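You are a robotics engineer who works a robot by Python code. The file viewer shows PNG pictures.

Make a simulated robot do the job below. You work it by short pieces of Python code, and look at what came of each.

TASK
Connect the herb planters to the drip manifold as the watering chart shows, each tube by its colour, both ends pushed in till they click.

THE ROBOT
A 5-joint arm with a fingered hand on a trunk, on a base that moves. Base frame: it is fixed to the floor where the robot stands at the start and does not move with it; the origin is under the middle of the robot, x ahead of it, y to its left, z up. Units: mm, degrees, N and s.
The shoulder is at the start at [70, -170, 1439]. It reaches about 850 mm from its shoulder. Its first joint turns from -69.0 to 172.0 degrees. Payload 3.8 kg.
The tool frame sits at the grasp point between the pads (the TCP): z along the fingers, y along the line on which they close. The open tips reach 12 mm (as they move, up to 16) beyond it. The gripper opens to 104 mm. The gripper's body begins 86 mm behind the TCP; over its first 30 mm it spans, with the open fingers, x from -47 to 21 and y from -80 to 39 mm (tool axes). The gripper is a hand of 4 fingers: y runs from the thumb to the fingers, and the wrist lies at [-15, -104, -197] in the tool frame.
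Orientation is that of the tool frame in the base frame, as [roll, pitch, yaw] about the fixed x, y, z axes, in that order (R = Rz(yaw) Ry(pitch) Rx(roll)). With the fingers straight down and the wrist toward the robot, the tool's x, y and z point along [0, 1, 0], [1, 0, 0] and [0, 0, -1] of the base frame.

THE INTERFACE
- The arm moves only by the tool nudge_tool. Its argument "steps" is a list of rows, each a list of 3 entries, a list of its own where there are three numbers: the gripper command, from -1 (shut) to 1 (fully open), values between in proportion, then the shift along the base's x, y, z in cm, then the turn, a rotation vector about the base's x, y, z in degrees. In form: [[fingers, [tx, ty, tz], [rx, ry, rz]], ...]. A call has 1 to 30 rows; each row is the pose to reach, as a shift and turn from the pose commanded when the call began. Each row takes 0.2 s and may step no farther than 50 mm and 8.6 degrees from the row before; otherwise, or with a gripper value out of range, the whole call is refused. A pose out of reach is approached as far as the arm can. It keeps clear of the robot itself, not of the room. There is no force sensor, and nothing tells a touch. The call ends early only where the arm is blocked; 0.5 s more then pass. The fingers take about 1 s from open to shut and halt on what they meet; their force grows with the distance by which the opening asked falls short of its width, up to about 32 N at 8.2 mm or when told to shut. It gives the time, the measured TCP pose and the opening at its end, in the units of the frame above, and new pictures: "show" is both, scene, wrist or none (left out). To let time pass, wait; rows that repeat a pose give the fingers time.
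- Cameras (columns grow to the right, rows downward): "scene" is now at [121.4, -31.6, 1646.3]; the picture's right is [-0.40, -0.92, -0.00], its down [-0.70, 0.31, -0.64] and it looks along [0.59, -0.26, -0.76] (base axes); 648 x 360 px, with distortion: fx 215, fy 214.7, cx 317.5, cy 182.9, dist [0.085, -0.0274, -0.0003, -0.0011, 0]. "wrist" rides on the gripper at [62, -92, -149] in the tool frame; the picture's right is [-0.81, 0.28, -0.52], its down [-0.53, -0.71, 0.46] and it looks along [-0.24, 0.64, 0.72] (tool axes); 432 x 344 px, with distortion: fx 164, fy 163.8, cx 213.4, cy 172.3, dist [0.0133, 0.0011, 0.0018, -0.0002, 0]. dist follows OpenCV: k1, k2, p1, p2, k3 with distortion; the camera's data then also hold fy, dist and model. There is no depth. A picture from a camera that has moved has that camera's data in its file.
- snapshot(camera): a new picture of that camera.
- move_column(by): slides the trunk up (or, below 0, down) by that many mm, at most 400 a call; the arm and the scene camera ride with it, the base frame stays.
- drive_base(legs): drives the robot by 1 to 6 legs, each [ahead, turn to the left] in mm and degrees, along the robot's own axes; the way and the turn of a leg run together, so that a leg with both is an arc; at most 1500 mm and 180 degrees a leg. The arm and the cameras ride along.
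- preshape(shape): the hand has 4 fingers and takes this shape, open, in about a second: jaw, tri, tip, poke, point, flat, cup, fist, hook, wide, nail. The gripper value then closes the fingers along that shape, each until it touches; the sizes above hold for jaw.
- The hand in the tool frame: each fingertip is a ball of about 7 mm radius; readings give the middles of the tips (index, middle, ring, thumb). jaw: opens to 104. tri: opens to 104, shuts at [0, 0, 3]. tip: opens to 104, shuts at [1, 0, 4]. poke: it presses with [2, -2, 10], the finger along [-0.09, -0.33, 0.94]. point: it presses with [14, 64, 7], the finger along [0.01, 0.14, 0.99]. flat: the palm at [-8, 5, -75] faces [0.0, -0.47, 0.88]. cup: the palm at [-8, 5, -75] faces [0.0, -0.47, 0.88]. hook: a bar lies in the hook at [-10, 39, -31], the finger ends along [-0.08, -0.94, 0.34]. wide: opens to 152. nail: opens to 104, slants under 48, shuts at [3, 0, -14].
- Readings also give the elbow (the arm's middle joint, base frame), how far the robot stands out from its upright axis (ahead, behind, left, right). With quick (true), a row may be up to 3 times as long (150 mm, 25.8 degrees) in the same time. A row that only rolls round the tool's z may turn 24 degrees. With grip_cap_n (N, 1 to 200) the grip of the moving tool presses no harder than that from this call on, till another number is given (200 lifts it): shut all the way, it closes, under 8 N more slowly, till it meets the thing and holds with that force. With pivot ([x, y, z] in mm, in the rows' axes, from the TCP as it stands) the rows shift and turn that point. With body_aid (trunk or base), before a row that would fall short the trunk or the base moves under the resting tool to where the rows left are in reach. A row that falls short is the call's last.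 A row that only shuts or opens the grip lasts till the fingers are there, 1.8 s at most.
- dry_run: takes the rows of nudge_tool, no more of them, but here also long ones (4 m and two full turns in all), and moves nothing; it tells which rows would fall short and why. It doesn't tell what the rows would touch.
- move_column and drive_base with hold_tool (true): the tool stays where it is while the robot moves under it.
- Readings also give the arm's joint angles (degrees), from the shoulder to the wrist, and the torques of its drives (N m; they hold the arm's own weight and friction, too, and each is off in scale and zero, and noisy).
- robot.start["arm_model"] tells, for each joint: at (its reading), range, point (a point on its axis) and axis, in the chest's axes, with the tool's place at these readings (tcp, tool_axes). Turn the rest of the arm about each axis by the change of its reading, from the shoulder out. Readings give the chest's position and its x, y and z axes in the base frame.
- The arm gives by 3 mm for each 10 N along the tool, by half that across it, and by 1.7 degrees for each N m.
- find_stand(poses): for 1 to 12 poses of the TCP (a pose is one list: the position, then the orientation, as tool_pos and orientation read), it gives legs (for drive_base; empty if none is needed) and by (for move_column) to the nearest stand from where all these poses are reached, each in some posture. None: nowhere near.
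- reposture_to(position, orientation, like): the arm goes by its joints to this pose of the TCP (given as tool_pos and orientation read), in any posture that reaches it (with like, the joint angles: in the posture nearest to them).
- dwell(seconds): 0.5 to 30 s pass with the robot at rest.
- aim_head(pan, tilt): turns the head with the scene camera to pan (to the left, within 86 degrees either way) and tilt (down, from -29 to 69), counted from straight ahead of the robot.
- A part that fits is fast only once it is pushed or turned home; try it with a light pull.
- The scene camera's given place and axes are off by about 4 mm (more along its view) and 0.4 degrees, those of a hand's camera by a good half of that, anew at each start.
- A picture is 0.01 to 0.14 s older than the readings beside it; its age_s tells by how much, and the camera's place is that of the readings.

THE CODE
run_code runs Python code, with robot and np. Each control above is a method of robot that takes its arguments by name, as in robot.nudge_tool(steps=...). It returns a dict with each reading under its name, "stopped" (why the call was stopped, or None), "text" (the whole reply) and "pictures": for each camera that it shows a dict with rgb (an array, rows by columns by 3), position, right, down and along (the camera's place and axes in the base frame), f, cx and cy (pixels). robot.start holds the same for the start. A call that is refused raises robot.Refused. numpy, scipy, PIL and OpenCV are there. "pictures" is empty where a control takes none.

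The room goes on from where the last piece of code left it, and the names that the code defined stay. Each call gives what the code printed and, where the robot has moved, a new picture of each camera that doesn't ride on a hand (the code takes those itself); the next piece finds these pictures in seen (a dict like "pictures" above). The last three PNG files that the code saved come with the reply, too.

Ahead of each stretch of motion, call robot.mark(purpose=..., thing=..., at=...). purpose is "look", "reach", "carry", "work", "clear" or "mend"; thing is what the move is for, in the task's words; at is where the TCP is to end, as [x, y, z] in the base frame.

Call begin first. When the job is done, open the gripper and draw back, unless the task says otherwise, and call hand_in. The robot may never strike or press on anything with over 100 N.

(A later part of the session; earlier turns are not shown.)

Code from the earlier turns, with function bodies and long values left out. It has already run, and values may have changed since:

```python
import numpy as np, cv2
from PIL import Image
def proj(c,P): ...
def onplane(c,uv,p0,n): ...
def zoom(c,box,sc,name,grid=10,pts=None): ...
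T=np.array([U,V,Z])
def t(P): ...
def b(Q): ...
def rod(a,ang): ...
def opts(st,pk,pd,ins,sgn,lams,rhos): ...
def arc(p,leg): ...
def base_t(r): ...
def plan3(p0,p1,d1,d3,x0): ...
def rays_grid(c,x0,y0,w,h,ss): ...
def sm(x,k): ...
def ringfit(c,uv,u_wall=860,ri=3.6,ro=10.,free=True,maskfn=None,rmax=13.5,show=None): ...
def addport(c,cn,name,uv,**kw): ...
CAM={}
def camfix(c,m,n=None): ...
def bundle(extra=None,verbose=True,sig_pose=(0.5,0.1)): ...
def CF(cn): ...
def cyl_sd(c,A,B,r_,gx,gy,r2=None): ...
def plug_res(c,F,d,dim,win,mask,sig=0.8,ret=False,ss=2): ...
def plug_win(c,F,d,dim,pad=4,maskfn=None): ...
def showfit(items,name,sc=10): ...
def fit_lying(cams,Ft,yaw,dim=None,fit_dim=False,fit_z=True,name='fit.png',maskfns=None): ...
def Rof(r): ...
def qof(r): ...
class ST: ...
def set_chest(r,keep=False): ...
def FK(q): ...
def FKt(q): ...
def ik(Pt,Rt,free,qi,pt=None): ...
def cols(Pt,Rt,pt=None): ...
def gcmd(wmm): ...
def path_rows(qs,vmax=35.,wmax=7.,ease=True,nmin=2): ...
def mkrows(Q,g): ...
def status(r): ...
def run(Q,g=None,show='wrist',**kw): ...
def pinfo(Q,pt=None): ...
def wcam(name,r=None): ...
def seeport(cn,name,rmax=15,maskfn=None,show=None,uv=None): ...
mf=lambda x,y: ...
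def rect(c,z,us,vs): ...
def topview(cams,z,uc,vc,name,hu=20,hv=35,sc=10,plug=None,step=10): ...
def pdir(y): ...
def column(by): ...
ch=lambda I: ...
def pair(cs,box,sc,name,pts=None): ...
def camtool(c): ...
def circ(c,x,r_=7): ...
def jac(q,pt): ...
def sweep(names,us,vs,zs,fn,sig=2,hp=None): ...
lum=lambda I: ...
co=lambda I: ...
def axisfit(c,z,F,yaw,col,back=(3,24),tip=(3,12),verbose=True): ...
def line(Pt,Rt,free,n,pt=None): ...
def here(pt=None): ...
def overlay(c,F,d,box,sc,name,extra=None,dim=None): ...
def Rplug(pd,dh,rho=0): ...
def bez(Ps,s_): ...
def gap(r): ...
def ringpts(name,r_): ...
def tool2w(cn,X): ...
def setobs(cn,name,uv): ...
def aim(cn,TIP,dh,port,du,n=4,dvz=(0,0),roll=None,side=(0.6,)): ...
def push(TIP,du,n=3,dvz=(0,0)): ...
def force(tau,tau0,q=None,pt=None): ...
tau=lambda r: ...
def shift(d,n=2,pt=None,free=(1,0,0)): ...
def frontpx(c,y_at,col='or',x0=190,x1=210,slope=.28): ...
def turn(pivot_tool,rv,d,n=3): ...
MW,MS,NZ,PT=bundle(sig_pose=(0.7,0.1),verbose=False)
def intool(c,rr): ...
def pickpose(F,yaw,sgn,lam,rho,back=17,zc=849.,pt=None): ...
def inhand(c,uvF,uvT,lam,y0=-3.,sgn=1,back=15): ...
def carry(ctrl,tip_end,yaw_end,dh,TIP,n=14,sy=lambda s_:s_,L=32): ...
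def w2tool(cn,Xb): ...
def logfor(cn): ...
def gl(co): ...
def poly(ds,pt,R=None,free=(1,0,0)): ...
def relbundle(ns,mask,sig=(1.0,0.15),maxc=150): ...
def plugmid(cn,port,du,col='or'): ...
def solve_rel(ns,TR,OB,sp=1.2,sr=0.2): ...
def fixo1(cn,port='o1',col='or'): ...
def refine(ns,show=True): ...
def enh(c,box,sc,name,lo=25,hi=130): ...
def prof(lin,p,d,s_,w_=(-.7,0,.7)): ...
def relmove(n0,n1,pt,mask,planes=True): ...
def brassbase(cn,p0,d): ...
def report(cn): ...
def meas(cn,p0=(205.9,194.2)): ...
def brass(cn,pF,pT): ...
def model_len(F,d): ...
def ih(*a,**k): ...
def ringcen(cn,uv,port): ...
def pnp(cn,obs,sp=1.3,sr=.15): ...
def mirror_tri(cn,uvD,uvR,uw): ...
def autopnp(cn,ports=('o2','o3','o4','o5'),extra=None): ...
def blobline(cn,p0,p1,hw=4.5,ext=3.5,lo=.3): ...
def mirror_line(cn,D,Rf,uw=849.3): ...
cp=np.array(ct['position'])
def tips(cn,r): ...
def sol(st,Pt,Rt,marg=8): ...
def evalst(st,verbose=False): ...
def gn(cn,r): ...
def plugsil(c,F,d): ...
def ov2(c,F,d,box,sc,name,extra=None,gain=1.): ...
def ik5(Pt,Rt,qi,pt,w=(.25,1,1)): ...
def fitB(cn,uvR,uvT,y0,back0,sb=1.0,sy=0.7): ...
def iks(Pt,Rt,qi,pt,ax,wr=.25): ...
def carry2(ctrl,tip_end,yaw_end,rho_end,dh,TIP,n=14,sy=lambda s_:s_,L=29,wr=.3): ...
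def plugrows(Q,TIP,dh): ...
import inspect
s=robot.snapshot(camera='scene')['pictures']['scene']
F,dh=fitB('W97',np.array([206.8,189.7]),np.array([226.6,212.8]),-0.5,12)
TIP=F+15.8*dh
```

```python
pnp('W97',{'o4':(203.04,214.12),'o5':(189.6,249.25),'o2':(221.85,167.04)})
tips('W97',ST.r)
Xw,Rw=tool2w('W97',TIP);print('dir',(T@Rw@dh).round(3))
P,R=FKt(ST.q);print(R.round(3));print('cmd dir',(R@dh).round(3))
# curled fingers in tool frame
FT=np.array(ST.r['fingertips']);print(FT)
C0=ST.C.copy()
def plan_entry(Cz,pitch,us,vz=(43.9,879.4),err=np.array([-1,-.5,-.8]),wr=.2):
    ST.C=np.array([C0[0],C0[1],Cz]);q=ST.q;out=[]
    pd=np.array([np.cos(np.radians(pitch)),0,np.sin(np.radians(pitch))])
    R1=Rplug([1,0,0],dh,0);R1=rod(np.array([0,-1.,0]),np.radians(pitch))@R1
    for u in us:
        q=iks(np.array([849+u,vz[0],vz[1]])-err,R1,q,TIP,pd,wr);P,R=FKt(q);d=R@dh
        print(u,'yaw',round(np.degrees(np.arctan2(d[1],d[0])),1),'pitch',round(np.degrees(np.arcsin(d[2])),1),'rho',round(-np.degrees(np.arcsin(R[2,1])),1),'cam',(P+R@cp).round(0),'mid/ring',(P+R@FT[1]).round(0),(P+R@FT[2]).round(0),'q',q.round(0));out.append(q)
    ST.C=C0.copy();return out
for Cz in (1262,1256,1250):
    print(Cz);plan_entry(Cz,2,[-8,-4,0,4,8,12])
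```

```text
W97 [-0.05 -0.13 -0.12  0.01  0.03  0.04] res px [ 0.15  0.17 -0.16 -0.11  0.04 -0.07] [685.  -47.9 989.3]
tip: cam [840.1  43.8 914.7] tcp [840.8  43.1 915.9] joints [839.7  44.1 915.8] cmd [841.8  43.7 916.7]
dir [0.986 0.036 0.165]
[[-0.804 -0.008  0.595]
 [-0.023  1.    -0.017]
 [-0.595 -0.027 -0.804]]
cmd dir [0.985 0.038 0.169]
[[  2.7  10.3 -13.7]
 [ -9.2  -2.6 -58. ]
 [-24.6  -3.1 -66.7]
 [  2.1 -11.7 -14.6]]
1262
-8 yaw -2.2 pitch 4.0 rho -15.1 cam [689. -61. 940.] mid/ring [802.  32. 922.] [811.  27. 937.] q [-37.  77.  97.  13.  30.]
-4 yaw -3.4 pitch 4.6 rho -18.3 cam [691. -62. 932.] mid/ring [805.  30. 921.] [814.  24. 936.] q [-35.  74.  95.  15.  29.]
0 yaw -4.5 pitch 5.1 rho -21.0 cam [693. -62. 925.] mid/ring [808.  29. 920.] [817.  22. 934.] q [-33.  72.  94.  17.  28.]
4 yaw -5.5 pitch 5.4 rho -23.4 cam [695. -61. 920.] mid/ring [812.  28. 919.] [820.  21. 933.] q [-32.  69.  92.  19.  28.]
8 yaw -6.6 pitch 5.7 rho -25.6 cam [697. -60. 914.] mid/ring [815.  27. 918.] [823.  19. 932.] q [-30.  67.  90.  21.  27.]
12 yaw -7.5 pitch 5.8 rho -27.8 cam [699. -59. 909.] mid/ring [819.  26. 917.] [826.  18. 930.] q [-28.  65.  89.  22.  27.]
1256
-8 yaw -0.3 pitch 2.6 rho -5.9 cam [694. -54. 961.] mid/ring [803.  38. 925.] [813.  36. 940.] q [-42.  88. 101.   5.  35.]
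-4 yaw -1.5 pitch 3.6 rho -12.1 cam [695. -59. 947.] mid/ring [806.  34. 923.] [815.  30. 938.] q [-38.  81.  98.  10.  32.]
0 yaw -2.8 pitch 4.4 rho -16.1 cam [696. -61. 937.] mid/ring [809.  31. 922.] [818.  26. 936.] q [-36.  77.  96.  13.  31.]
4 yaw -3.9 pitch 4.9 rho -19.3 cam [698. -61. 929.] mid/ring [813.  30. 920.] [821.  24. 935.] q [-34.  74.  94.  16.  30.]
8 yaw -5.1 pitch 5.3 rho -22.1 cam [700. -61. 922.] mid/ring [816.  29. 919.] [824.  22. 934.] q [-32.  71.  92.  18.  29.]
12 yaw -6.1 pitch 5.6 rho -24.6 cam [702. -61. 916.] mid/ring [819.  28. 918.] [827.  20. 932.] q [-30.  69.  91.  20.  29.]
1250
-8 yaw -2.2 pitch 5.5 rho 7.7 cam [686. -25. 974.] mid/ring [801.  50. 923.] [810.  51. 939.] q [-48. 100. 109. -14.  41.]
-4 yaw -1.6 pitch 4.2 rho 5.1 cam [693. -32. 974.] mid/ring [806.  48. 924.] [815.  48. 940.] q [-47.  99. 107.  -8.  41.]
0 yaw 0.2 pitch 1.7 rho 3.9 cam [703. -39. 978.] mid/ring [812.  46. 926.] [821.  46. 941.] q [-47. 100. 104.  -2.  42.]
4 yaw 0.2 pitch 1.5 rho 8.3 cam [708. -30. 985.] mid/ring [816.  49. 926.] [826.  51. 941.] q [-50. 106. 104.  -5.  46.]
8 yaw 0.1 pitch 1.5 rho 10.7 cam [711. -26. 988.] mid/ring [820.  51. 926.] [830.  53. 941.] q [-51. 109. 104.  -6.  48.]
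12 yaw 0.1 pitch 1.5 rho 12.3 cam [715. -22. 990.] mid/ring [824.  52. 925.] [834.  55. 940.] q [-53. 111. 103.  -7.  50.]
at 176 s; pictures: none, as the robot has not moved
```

```python
c=camtool(CAM['W97'])
IDX=np.array([onplane(c,np.array(uv,float),np.array([4.,0,0]),np.array([1.,0,0])) for uv in [(222.5,185),(230,170),(238,157),(256,158)]]);print(IDX.round(1))
for Cz in (1252,1250,1248):
    print(Cz);ST.C=np.array([C0[0],C0[1],Cz]);q=np.array([-48,102,106,-8,43.])
    R1=rod(np.array([0,-1.,0]),np.radians(2))@Rplug([1,0,0],dh,0);pd=R1@dh
    for u in (-7,-3,0,3,6,9,12):
        q=iks(np.array([849+u+1.5,43.9,879.4+1.3]),R1,q,TIP,pd,.15);P,R=FKt(q);d=R@dh
        print(u,'yaw',round(np.degrees(np.arctan2(d[1],d[0])),1),'pitch',round(np.degrees(np.arcsin(d[2])),1),'rho',round(-np.degrees(np.arcsin(R[2,1])),1),'idx',[(P+R@x).round(0).tolist() for x in IDX[1:3]],'ring',(P+R@FT[2]).round(0),'q',q.round(0))
ST.C=C0.copy()
zoom(CAM['W97'],(120,60,380,300),4,'z.png',grid=20)
```

```text
[[  4.   14.7 -20.4]
 [  4.   33.  -27.6]
 [  4.   47.1 -37.8]
 [  4.   19.2 -70.9]]
1252
-7 yaw -1.6 pitch 4.4 rho 6.4 idx [[810.0, 80.0, 888.0], [806.0, 95.0, 895.0]] ring [812.  49. 940.] q [-47. 100. 108. -10.  41.]
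-3 yaw 0.1 pitch 1.9 rho 1.8 idx [[813.0, 78.0, 892.0], [809.0, 92.0, 901.0]] ring [819.  43. 941.] q [-46.  97. 103.  -1.  40.]
0 yaw 0.1 pitch 1.7 rho 7.4 idx [[816.0, 79.0, 889.0], [812.0, 94.0, 896.0]] ring [822.  49. 941.] q [-49. 104. 104.  -5.  44.]
3 yaw 0.1 pitch 1.7 rho 9.7 idx [[819.0, 79.0, 888.0], [815.0, 95.0, 894.0]] ring [825.  52. 941.] q [-51. 107. 104.  -6.  46.]
6 yaw 0.1 pitch 1.7 rho 11.3 idx [[823.0, 79.0, 887.0], [818.0, 95.0, 893.0]] ring [828.  53. 941.] q [-52. 109. 104.  -7.  48.]
9 yaw 0.0 pitch 1.7 rho 12.5 idx [[826.0, 80.0, 886.0], [821.0, 96.0, 892.0]] ring [831.  55. 941.] q [-53. 111. 104.  -8.  49.]
12 yaw 0.0 pitch 1.7 rho 13.6 idx [[829.0, 80.0, 885.0], [824.0, 96.0, 891.0]] ring [834.  56. 940.] q [-53. 113. 103.  -8.  50.]
1250
-7 yaw -2.2 pitch 5.6 rho 8.0 idx [[810.0, 80.0, 886.0], [806.0, 96.0, 893.0]] ring [811.  51. 939.] q [-48. 101. 109. -14.  41.]
-3 yaw -1.6 pitch 4.2 rho 5.2 idx [[814.0, 80.0, 889.0], [810.0, 95.0, 896.0]] ring [816.  48. 940.] q [-47.  99. 106.  -8.  41.]
0 yaw 0.1 pitch 1.9 rho 2.2 idx [[816.0, 78.0, 892.0], [812.0, 93.0, 900.0]] ring [822.  44. 941.] q [-46.  98. 103.  -1.  41.]
3 yaw 0.1 pitch 1.8 rho 7.0 idx [[819.0, 79.0, 889.0], [815.0, 94.0, 896.0]] ring [825.  49. 941.] q [-49. 104. 104.  -4.  45.]
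6 yaw 0.1 pitch 1.7 rho 9.3 idx [[822.0, 79.0, 888.0], [818.0, 95.0, 894.0]] ring [828.  51. 941.] q [-50. 107. 104.  -6.  47.]
9 yaw 0.1 pitch 1.7 rho 10.9 idx [[826.0, 79.0, 887.0], [821.0, 95.0, 893.0]] ring [831.  53. 941.] q [-51. 109. 104.  -6.  48.]
12 yaw 0.0 pitch 1.7 rho 12.2 idx [[829.0, 80.0, 886.0], [824.0, 95.0, 892.0]] ring [834.  54. 941.] q [-52. 111. 103.  -7.  49.]
1248
-7 yaw -2.6 pitch 6.6 rho 9.2 idx [[811.0, 81.0, 885.0], [806.0, 97.0, 891.0]] ring [810.  53. 938.] q [-48. 102. 110. -16.  41.]
-3 yaw -2.2 pitch 5.5 rho 7.2 idx [[814.0, 80.0, 887.0], [810.0, 96.0, 894.0]] ring [815.  50. 939.] q [-47. 100. 108. -12.  41.]
0 yaw -1.7 pitch 4.4 rho 4.7 idx [[817.0, 80.0, 889.0], [813.0, 95.0, 897.0]] ring [819.  47. 940.] q [-46.  99. 106.  -8.  41.]
3 yaw 0.0 pitch 1.9 rho 2.5 idx [[819.0, 78.0, 892.0], [815.0, 93.0, 900.0]] ring [825.  44. 941.] q [-46.  99. 103.  -0.  42.]
6 yaw 0.1 pitch 1.8 rho 6.7 idx [[822.0, 79.0, 889.0], [818.0, 94.0, 897.0]] ring [828.  48. 941.] q [-49. 104. 103.  -4.  45.]
9 yaw 0.1 pitch 1.7 rho 9.0 idx [[825.0, 79.0, 888.0], [821.0, 95.0, 895.0]] ring [831.  51. 941.] q [-50. 107. 103.  -5.  47.]
12 yaw 0.1 pitch 1.7 rho 10.6 idx [[829.0, 79.0, 887.0], [824.0, 95.0, 893.0]] ring [834.  53. 941.] q [-51. 109. 103.  -6.  48.]
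at 176 s; pictures: z.png
```

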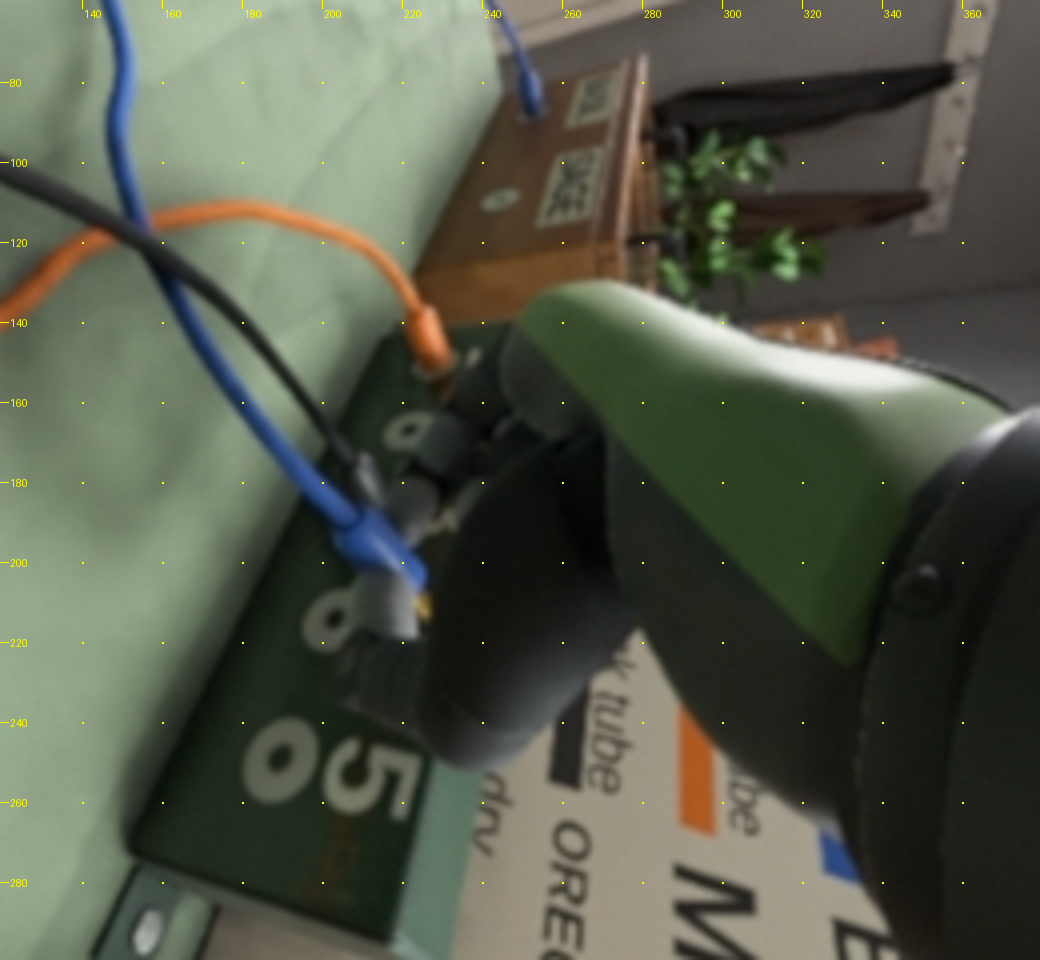

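```python
for Cz in (1254,1252,1250):
    print(Cz);ST.C=np.array([C0[0],C0[1],Cz])
    R1=rod(np.array([0,-1.,0]),np.radians(2))@Rplug([1,0,0],dh,-12);pd=R1@dh;q=np.array([-38,80,98,10,32.])
    for u in (12,9,6,3,0,-3,-6):
        q=iks(np.array([849+u+1.5,43.9,879.4+1.3]),R1,q,TIP,pd,.2);P,R=FKt(q);d=R@dh
        print(u,'yaw',round(np.degrees(np.arctan2(d[1],d[0])),1),'pitch',round(np.degrees(np.arcsin(d[2])),1),'rho',round(-np.degrees(np.arcsin(R[2,1])),1),'idx',[(P+R@x).round(0).tolist() for x in IDX[1:3]],'ring',(P+R@FT[2]).round(0),'cam',(P+R@cp).round(0),'q',q.round(0))
ST.C=C0.copy()
```

```text
1254
12 yaw -5.5 pitch 5.0 rho -25.8 idx [[829.0, 72.0, 905.0], [824.0, 81.0, 919.0]] ring [828.  18. 932.] cam [704. -64. 916.] q [-30.  69.  90.  22.  30.]
9 yaw -4.7 pitch 4.7 rho -23.8 idx [[826.0, 72.0, 904.0], [821.0, 82.0, 918.0]] ring [826.  19. 934.] cam [702. -64. 921.] q [-31.  71.  91.  21.  30.]
6 yaw -3.8 pitch 4.4 rho -21.6 idx [[823.0, 72.0, 903.0], [818.0, 83.0, 917.0]] ring [824.  21. 935.] cam [701. -65. 926.] q [-33.  73.  92.  19.  30.]
3 yaw -2.9 pitch 4.0 rho -19.3 idx [[820.0, 73.0, 902.0], [815.0, 83.0, 915.0]] ring [822.  23. 936.] cam [700. -65. 932.] q [-34.  75.  94.  18.  31.]
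0 yaw -1.9 pitch 3.5 rho -16.7 idx [[816.0, 73.0, 901.0], [812.0, 84.0, 914.0]] ring [820.  25. 937.] cam [699. -65. 939.] q [-36.  78.  95.  16.  32.]
-3 yaw -0.8 pitch 2.7 rho -13.6 idx [[813.0, 74.0, 900.0], [809.0, 86.0, 912.0]] ring [818.  27. 939.] cam [699. -64. 947.] q [-38.  81.  97.  14.  33.]
-6 yaw 0.4 pitch 1.6 rho -12.6 idx [[810.0, 73.0, 900.0], [805.0, 85.0, 912.0]] ring [816.  28. 939.] cam [699. -65. 951.] q [-39.  83.  97.  14.  34.]
1252
12 yaw -5.0 pitch 4.9 rho -24.5 idx [[829.0, 72.0, 904.0], [824.0, 81.0, 918.0]] ring [829.  19. 933.] cam [705. -64. 919.] q [-31.  71.  91.  21.  30.]
9 yaw -4.1 pitch 4.6 rho -22.3 idx [[826.0, 72.0, 903.0], [821.0, 82.0, 917.0]] ring [827.  20. 934.] cam [704. -65. 924.] q [-32.  73.  92.  20.  31.]
6 yaw -3.2 pitch 4.2 rho -20.0 idx [[823.0, 73.0, 903.0], [818.0, 83.0, 916.0]] ring [824.  22. 936.] cam [702. -65. 930.] q [-34.  75.  93.  18.  31.]
3 yaw -2.2 pitch 3.7 rho -17.4 idx [[819.0, 73.0, 902.0], [815.0, 84.0, 914.0]] ring [822.  24. 937.] cam [701. -64. 937.] q [-35.  78.  95.  16.  32.]
0 yaw -1.1 pitch 3.0 rho -14.3 idx [[816.0, 74.0, 901.0], [812.0, 85.0, 913.0]] ring [820.  27. 938.] cam [701. -64. 945.] q [-37.  81.  96.  14.  33.]
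-3 yaw 0.1 pitch 1.9 rho -12.1 idx [[813.0, 74.0, 900.0], [808.0, 86.0, 912.0]] ring [819.  28. 939.] cam [701. -64. 952.] q [-39.  84.  97.  14.  35.]
-6 yaw 1.1 pitch 1.2 rho -16.0 idx [[810.0, 72.0, 902.0], [805.0, 83.0, 915.0]] ring [817.  24. 939.] cam [701. -71. 946.] q [-38.  81.  94.  19.  34.]
1250
12 yaw -4.5 pitch 4.7 rho -23.0 idx [[829.0, 72.0, 904.0], [824.0, 82.0, 917.0]] ring [829.  20. 934.] cam [706. -64. 923.] q [-32.  72.  91.  20.  31.]
9 yaw -3.5 pitch 4.4 rho -20.7 idx [[826.0, 73.0, 903.0], [821.0, 83.0, 916.0]] ring [827.  22. 935.] cam [705. -64. 928.] q [-33.  75.  93.  19.  31.]
6 yaw -2.6 pitch 3.9 rho -18.1 idx [[823.0, 73.0, 902.0], [818.0, 84.0, 915.0]] ring [825.  24. 936.] cam [704. -64. 935.] q [-35.  77.  94.  17.  32.]
3 yaw -1.5 pitch 3.3 rho -15.1 idx [[819.0, 74.0, 901.0], [815.0, 85.0, 913.0]] ring [823.  26. 938.] cam [703. -64. 942.] q [-37.  80.  96.  15.  33.]
0 yaw -0.3 pitch 2.3 rho -12.1 idx [[816.0, 74.0, 900.0], [811.0, 86.0, 912.0]] ring [821.  29. 939.] cam [703. -63. 951.] q [-39.  84.  97.  13.  35.]
-3 yaw 0.8 pitch 1.4 rho -14.9 idx [[813.0, 72.0, 902.0], [808.0, 84.0, 914.0]] ring [820.  25. 939.] cam [704. -69. 947.] q [-38.  82.  95.  18.  35.]
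-6 yaw 1.5 pitch 1.1 rho -19.1 idx [[810.0, 70.0, 904.0], [805.0, 81.0, 917.0]] ring [817.  20. 937.] cam [703. -76. 940.] q [-37.  79.  92.  23.  34.]
at 176 s; pictures: none, as the robot has not moved
```

```python
robot.mark(purpose='carry',thing='blue tube right plug to outlet 4',at=b([826,44,868]).round().tolist())
ST.C=np.array([C0[0],C0[1],1251.])
R1=rod(np.array([0,-1.,0]),np.radians(1.5))@Rplug([1,0,0],dh,-11);pd=R1@dh
qa=iks(np.array([849-6+1.5,43.9,879.4+1.5]),R1,np.array([-38,82,96,14,34.]),TIP,pd,.5)
plugrows([qa],TIP,dh)
ST.C=C0.copy()
Q=path_rows([qa],vmax=20,wmax=5);plugrows(Q,TIP,dh)
r=run(Q,show=None) if False else None
rows=mkrows(Q,ST.g);print(robot.dry_run(steps=rows)['text'][:200])
r=run(Q,show='wrist')
r=column(1251-C0[2])
c=wcam('W98');zoom(c,(170,150,270,260),8,'z.png')
```

```text
[845.  44. 881.] yaw 1.7 pitch 0.1 rho -13 cam [704. -69. 955.] q [-40.  85.  96.  17.  36.]
[842.  44. 917.] yaw 2.0 pitch 9.0 rho 0 cam [688. -50. 990.] q [-42.  88. 105.  -3.  27.]
[844.  45. 917.] yaw 1.7 pitch 7.3 rho -2 cam [692. -53. 991.] q [-42.  87. 103.   1.  29.]
[845.  45. 918.] yaw 1.5 pitch 5.1 rho -6 cam [696. -57. 992.] q [-41.  87. 101.   6.  31.]
[845.  45. 919.] yaw 1.5 pitch 2.7 rho -9 cam [700. -62. 994.] q [-41.  86.  98.  11.  34.]
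[845.  44. 921.] yaw 1.6 pitch 1.0 rho -11 cam [703. -66. 995.] q [-40.  86.  97.  15.  36.]
[845.  44. 922.] yaw 1.7 pitch 0.1 rho -13 cam [704. -69. 996.] q [-40.  85.  96.  17.  36.]
every row is in reach
fingertips at the last pose, as now bent (base frame): [[780.0, -245.0, 924.0], [763.0, -262.0, 966.0], [771.0, -271.0, 980.0], [771.0, -266.0, 922.0]]
t 177.2 stop None | tcp [823.6  45.3 910.7] err [-2.2 -0.2 -2.1] rot err [-0.28  0.09 -0.3 ] | w 8.5 tips [2.7, 10.3, -13.7] [2.1, -11.7, -14.6]
   q [-40.1  85.1  96.4  15.7  36.2] dq [-0.29 -0.19  0.72 -1.16 -0.21] tau [ 5.47 11.68  0.98  0.32  0.08]
t 178.1 stop None | tcp [823.6  45.4 870.7] err [-2.3 -0.1 -1.3] rot err [-0.37  0.1  -0.34] | w 8.5 tips [2.7, 10.3, -13.7] [2.1, -11.7, -14.6]
   q [-40.1  85.2  96.4  15.6  36.2] dq [-0.29 -0.09  0.72 -1.26 -0.21] tau [ 5.7  12.54  0.69  0.33  0.09]
   chest [245.0, 47.2, 1251.8] [ 245.2   48.2 1251. ]
at 178 s; pictures: scene, z.png
```

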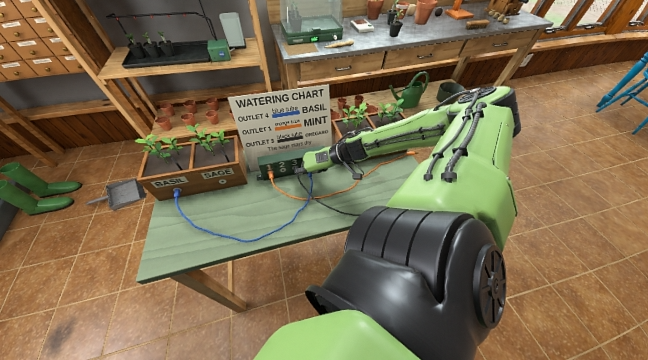

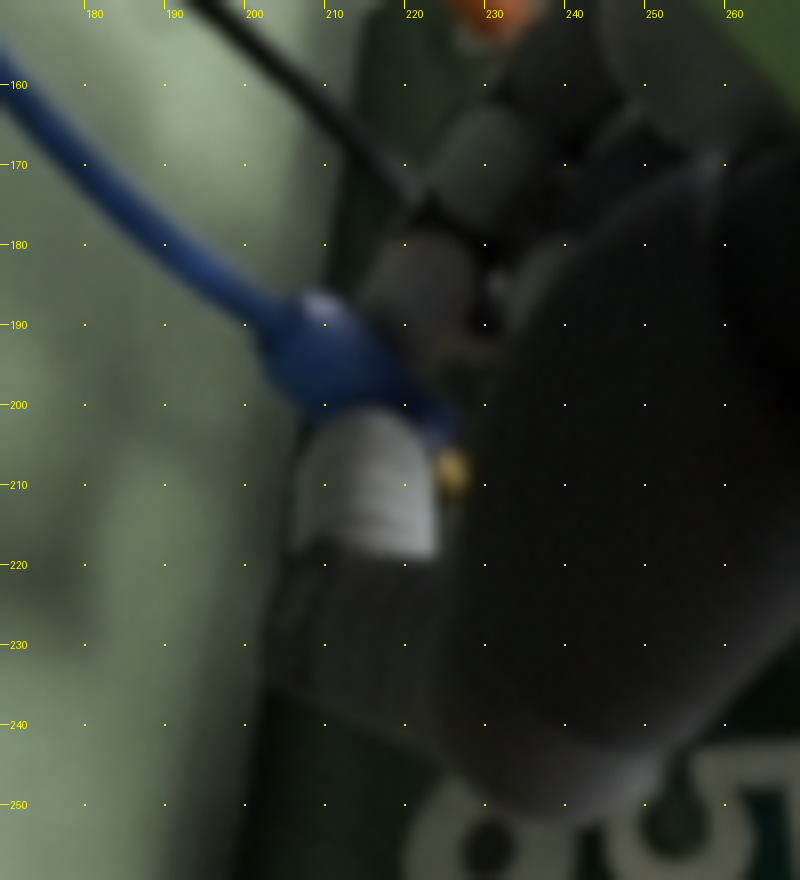

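```python
enh(CAM['W98'],(185,170,245,230),14,'z.png',lo=5,hi=110)
zoom(CAM['W98'],(100,40,380,330),3,'z2.png',grid=20)
ov2(camtool(CAM['W98']),F,dh,(185,170,245,230),13,'z3.png',gain=2.2)
```

```text
at 178 s; pictures: z.png, z2.png, z3.png
```

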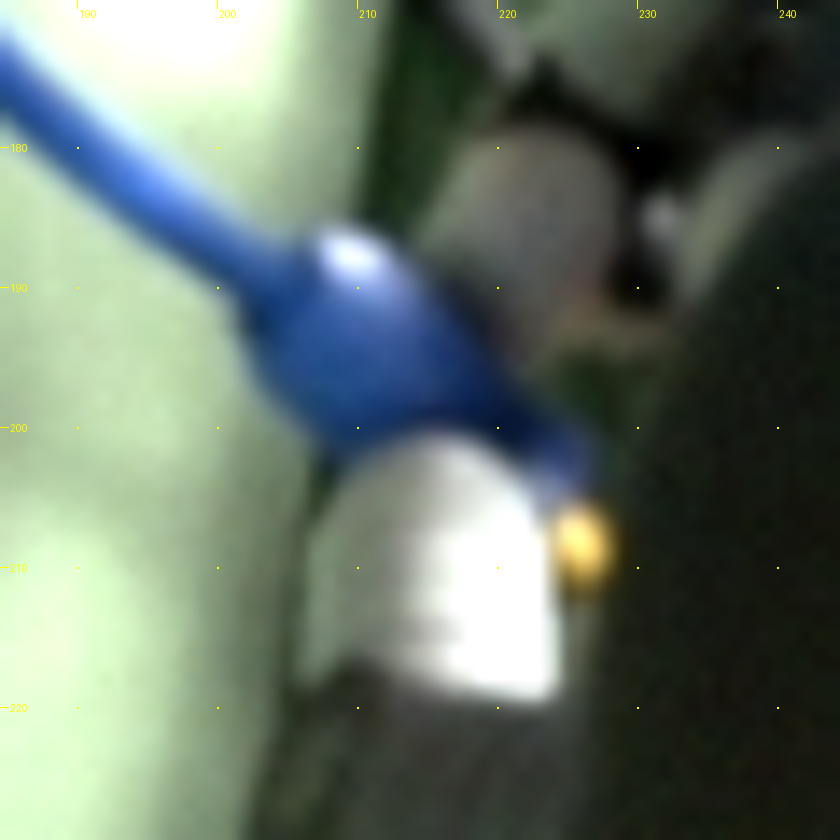

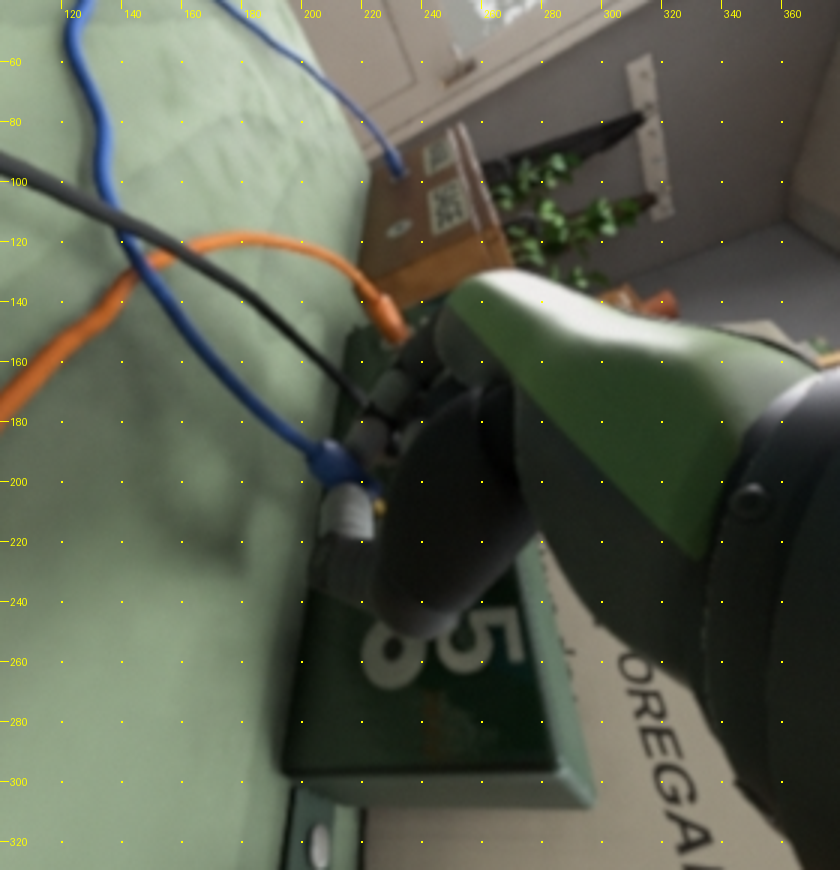

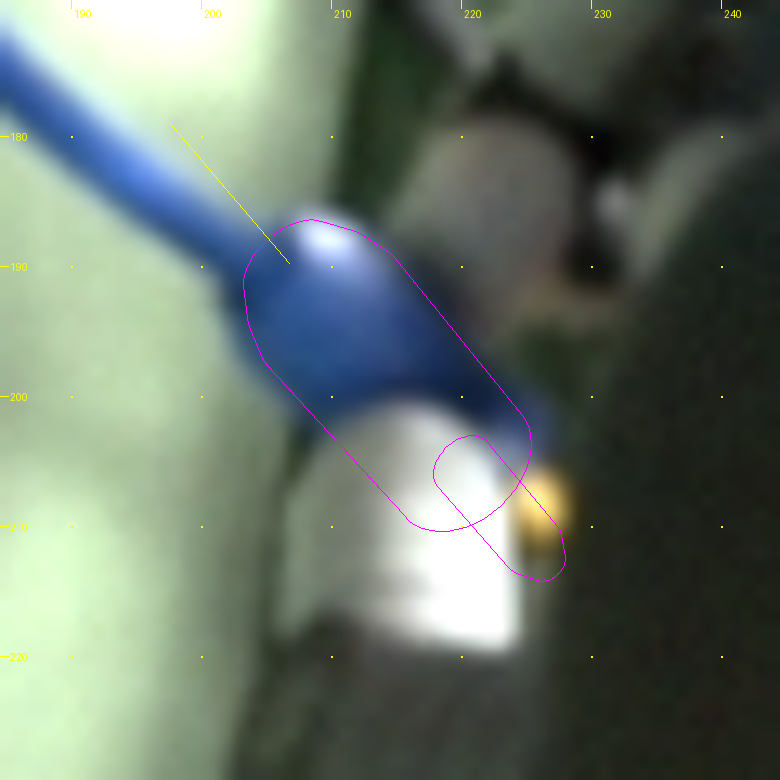

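```python
c=camtool(CAM['W98'])
Pp=F-11.8*dh
def plugpose(lam,yw=1.5,Pp_=None,back=11.8):
    Pp_=Pp if Pp_ is None else Pp_
    la,y=np.radians([lam,yw]);d=np.array([-np.cos(la)*np.cos(y),np.sin(y),np.sin(la)*np.cos(y)]);return Pp_+back*d,d
print(dh,plugpose(26.7)[1])
ims=[]
for lam in (8,12,16,20):
    F_,d_=plugpose(lam)
    print(lam,proj(c,np.array([F_-28*d_,F_,F_+8*d_,F_+15.8*d_])).round(1).tolist())
    ov2(c,F_,d_,(192,178,238,222),11,'z.png',gain=2.4);ims.append(Image.open('z.png').copy())
W_,H_=ims[0].size;im=Image.new('RGB',(2*W_,2*H_))
for i,x in enumerate(ims): im.paste(x,((i%2)*W_,(i//2)*H_))
im.save('z.png')
```

```text
[-0.89280325  0.02540959  0.4497296 ] [-0.89306525  0.02617695  0.44916503]
8 [[203.1, 190.8], [222.8, 204.7], [228.0, 208.3], [232.9, 211.8]]
12 [[203.8, 190.5], [222.3, 204.8], [227.1, 208.6], [231.7, 212.1]]
16 [[204.5, 190.3], [221.7, 205.0], [226.2, 208.8], [230.4, 212.4]]
20 [[205.3, 190.0], [221.1, 205.1], [225.2, 209.0], [229.0, 212.6]]
at 178 s; pictures: z.png
```

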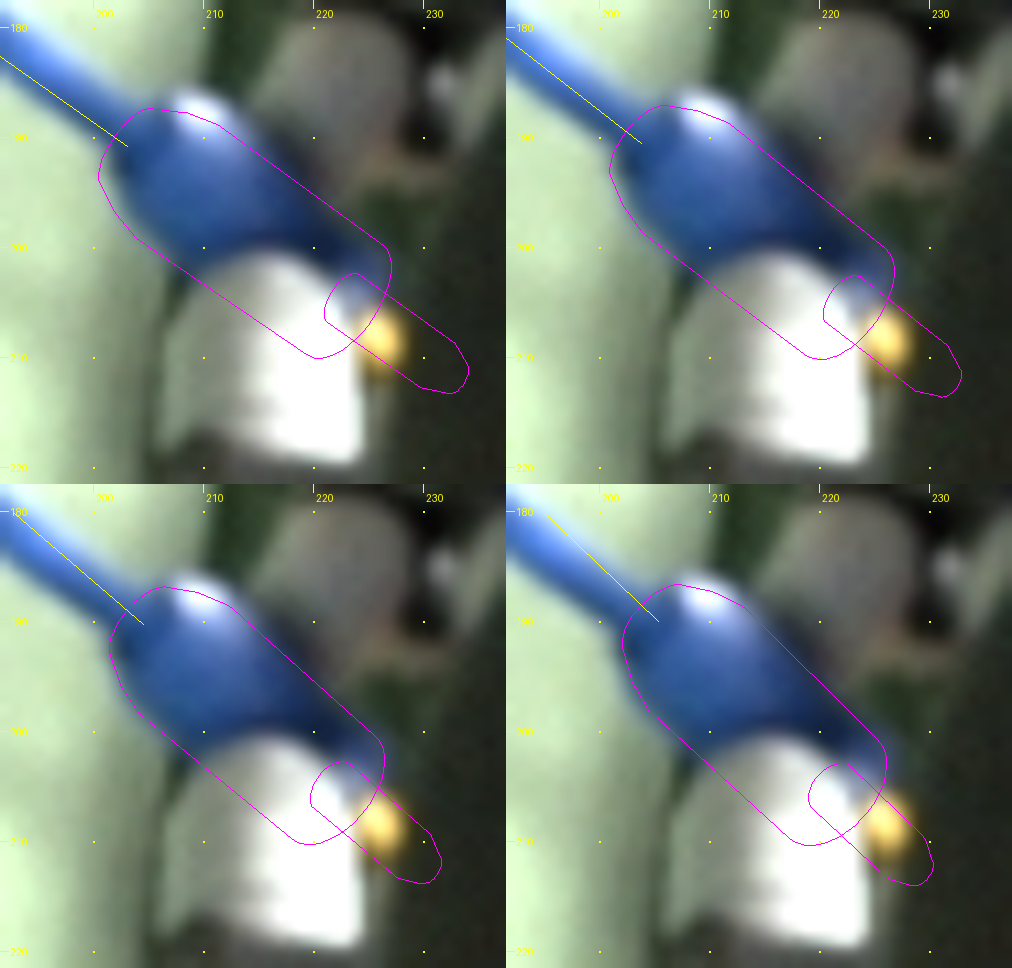

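```python
F,dh=plugpose(15.5);TIP=F+15.8*dh;print(F,dh,TIP)
NZ.pop('W98',None)
p=proj(CF('W98'),b(PT['o5']))[0];print(p)
# mask out the thumb
def thumbmask(gx,gy): return gy>np.interp(gx,[200,210,222,226,232,240,248,254],[232,238,245,250,254,254,251,243])
o=ringfit(CF('W98'),np.array([230.3,253.5]),u_wall=849.,rmax=13.2,free=False,ri=3.6,ro=10.9,maskfn=thumbmask,show='z2.png');print(o)
tips('W98',ST.r)
pnp('W98',{'o5':o[0]})
tips('W98',ST.r)
Xw,Rw=tool2w('W98',TIP);print((T@Rw@dh).round(3))
ov2(CF('W98'),tool2w('W98',F)[0],Rw@dh,(185,140,285,280),7,'z.png',extra=[ringpts(k,r_) for k in('o1','o2','o3','o4','o5') for r_ in (3.5,11)],gain=2)
```

```text
[-7.42226779 -0.06096635 -8.98218345] [-0.96330024  0.02617695  0.2671468 ] [-22.6424116    0.35262944  -4.76126401]
[230.52149369 255.12052043]
(array([230.53360345, 256.18422811]), array([849.        ,  -1.1687881 , 879.43038463]), array([0.78946914]), np.float64(3.4519787850524164))
tip: cam [843.   43.5 881.5] tcp [841.7  42.7 884.8] joints [841.7  43.1 883.7] cmd [844.   42.8 886.2]
W98 [ 0.03 -0.69  0.35  0.03 -0.   -0.  ] res px [ 0.   -0.02] [702.2 -66.  951.7]
tip: cam [842.7  44.3 881.6] tcp [841.7  42.7 884.8] joints [841.7  43.1 883.7] cmd [844.   42.8 886.2]
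[ 0.981 -0.014  0.192]
at 178 s; pictures: z2.png, z.png
```

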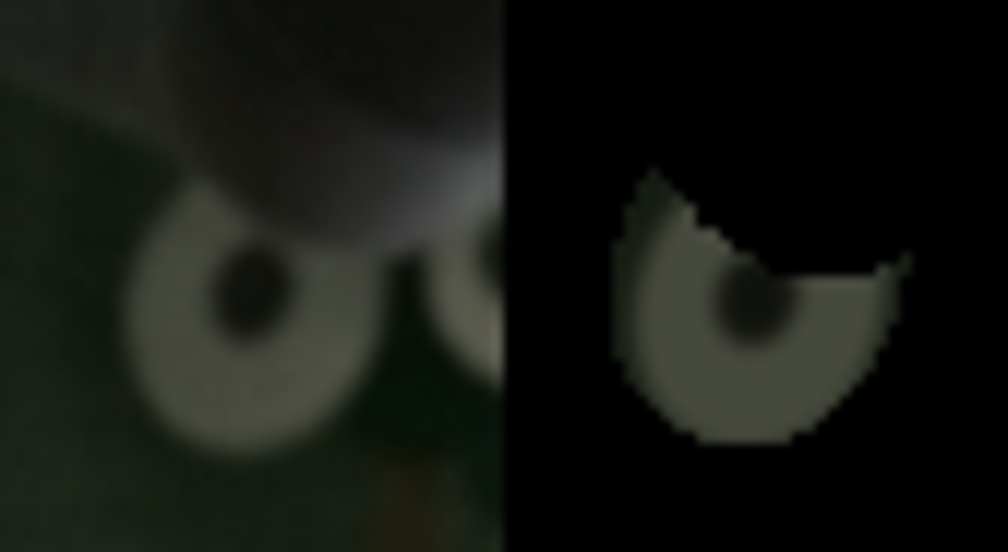

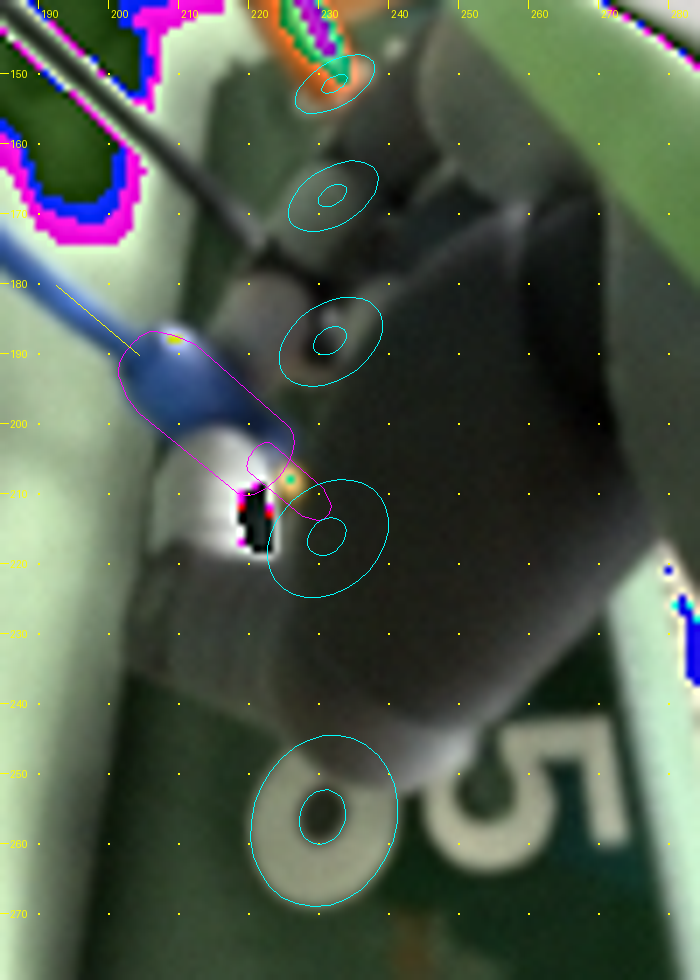

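```python
def poly2(ds,pt,wr=.4,R=None,ax=(1,0,0)):
    X,R_=here(pt);R_=R_ if R is None else R;q=ST.q;out=[]
    for d in ds:
        q=iks(X+np.array(d,float),R_,q,pt,ax,wr);out.append(q)
    return out
TF=tau(ST.r)
Q=poly2([(1.5,.2,-1.8),(3.8,.3,-2.8)],TIP);plugrows(Q,TIP,dh)
robot.mark(purpose='work',thing='blue tube right plug into outlet 4',at=b([830,45,868]).round().tolist())
r=run(Q);c=wcam('W99',r)
def look_o4(cn):
    NZ.pop(cn,None);p=proj(CF(cn),b(PT['o5']))[0]
    o=ringfit(CF(cn),p,u_wall=849.,rmax=13.2,free=False,ri=3.6,ro=10.9,maskfn=thumbmask,show='z2.png');print(o)
    tips(cn,ST.r);pnp(cn,{'o5':o[0]});tips(cn,ST.r)
    Xw,Rw=tool2w(cn,TIP);print((T@Rw@dh).round(3))
    ov2(CF(cn),tool2w(cn,F)[0],Rw@dh,(192,178,242,228),15,'z.png',extra=[ringpts(k,r_) for k in('o4',) for r_ in (3.5,11)],gain=2.2)
look_o4('W99')
```

```text
[845.  43. 884.] yaw -2.2 pitch 12.4 rho -12 cam [701. -64. 951.] q [-39.  84.  97.  14.  35.]
[848.  43. 883.] yaw -4.2 pitch 13.6 rho -15 cam [699. -63. 942.] q [-37.  81.  96.  14.  33.]
t 179.5 stop None | tcp [828.9  46.  865.5] err [-1.6 -1.2 -3.1] rot err [-0.44  0.24  0.22] | w 8.5 tips [2.7, 10.3, -13.7] [2.1, -11.7, -14.6]
   q [-37.8  80.9  96.7  13.6  33.4] dq [-0.44  0.35  0.4  -0.39  0.04] tau [ 5.1  12.37  1.28  0.33  0.05]
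(array([233.20902347, 254.38481651]), array([ 8.49000000e+02, -4.74281592e-01,  8.80794922e+02]), array([0.8160138]), np.float64(3.4338488129586353))
tip: cam [846.2  43.7 880.7] tcp [846.3  42.1 880.3] joints [845.5  43.4 882. ] cmd [847.8  43.1 883.4]
W99 [-1.11 -0.01  0.14  0.   -0.04  0.02] res px [-0.04 -0.  ] [697.7 -62.4 940.2]
tip: cam [845.7  43.7 879.6] tcp [846.3  42.1 880.3] joints [845.5  43.4 882. ] cmd [847.8  43.1 883.4]
[ 0.971 -0.064  0.231]
at 180 s; pictures: scene, z2.png, z.png
```

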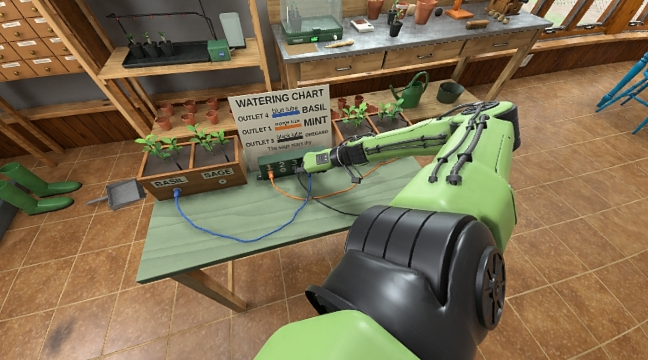

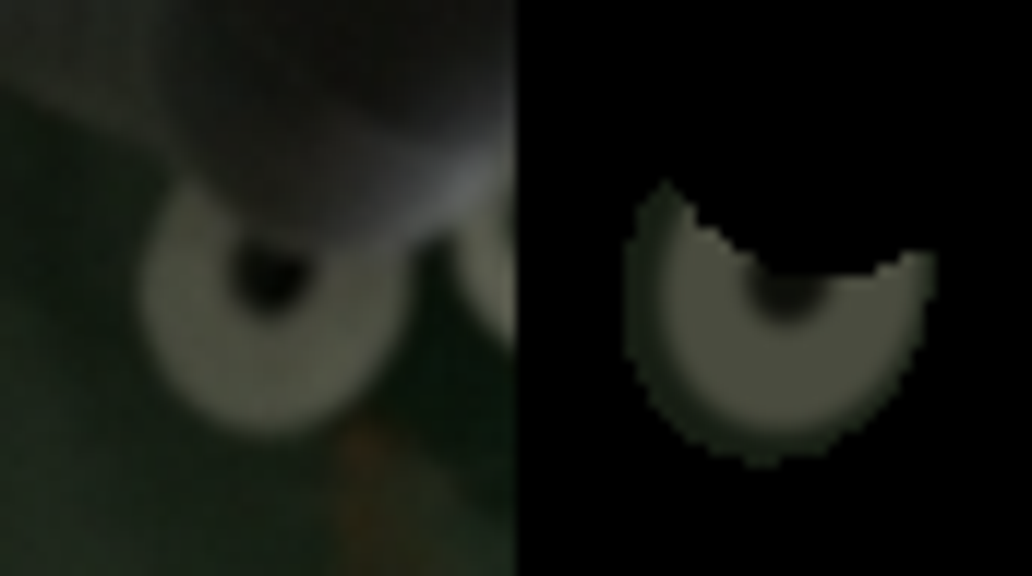

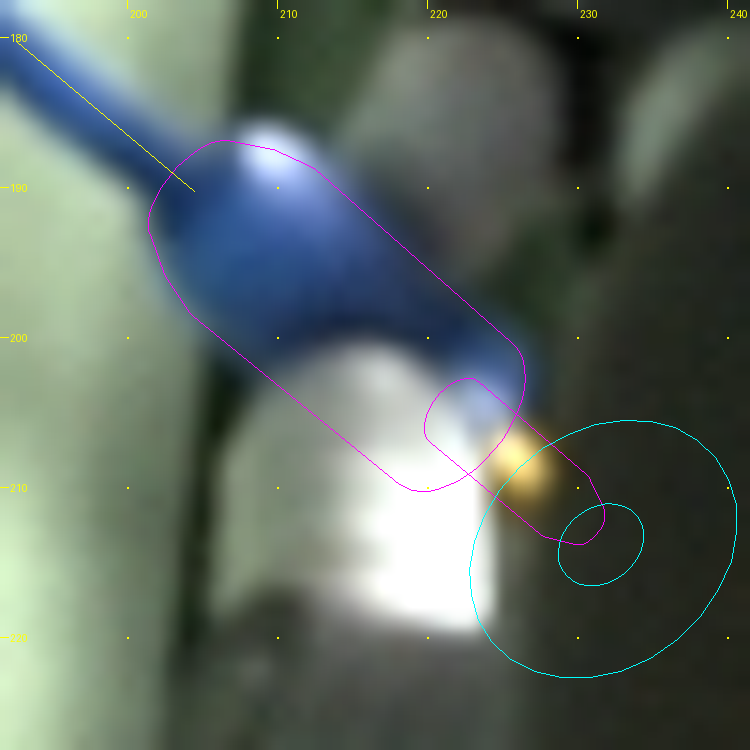

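```python
TF=tau(r)
Rg=FKt(qa)[1]
Q=poly2([(2,.4,-.4),(4,.5,-.4),(6,.5,-.3)],TIP,wr=.22,R=Rg);plugrows(Q,TIP,dh)
r=run(Q);c=wcam('W100',r);force(tau(r),TF);look_o4('W100')
```

```text
[850.  43. 883.] yaw -6.2 pitch 13.7 rho -19 cam [699. -65. 932.] q [-35.  76.  94.  18.  32.]
[852.  44. 883.] yaw -7.3 pitch 13.8 rho -21 cam [700. -65. 927.] q [-34.  74.  93.  19.  32.]
[854.  44. 883.] yaw -8.2 pitch 13.9 rho -23 cam [700. -64. 923.] q [-33.  73.  92.  20.  31.]
t 180.6 stop None | tcp [834.4  48.6 867.2] err [-2.5 -1.8 -1.5] rot err [-0.52 -0.06  0.07] | w 8.6 tips [2.7, 10.3, -13.7] [2.1, -11.7, -14.6]
   q [-33.   72.7  92.   20.4  31. ] dq [-0.45 -0.02  0.05 -0.01 -0.37] tau [ 4.69 12.83  1.03 -0.18  0.  ]
F on hand [-4.2 -2.2  3.6] +- [1.8 2.4 2.2] resid [-0.73  0.54  0.36 -0.02 -0.03]
(array([237.38339569, 251.38387691]), array([ 8.49000000e+02, -6.78894710e-01,  8.80567511e+02]), array([0.77048794]), np.float64(3.6742499218927596))
tip: cam [851.2  43.1 881.4] tcp [851.2  41.9 881.6] joints [851.4  42.1 880.2] cmd [853.8  43.6 883.1]
W100 [-1.   -0.05  0.17  0.   -0.04  0.02] res px [-0.03 -0.  ] [698.  -65.2 921.7]
tip: cam [850.8  43.4 880.4] tcp [851.2  41.9 881.6] joints [851.4  42.1 880.2] cmd [853.8  43.6 883.1]
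[ 0.962 -0.131  0.238]
at 181 s; pictures: scene, z2.png, z.png
```

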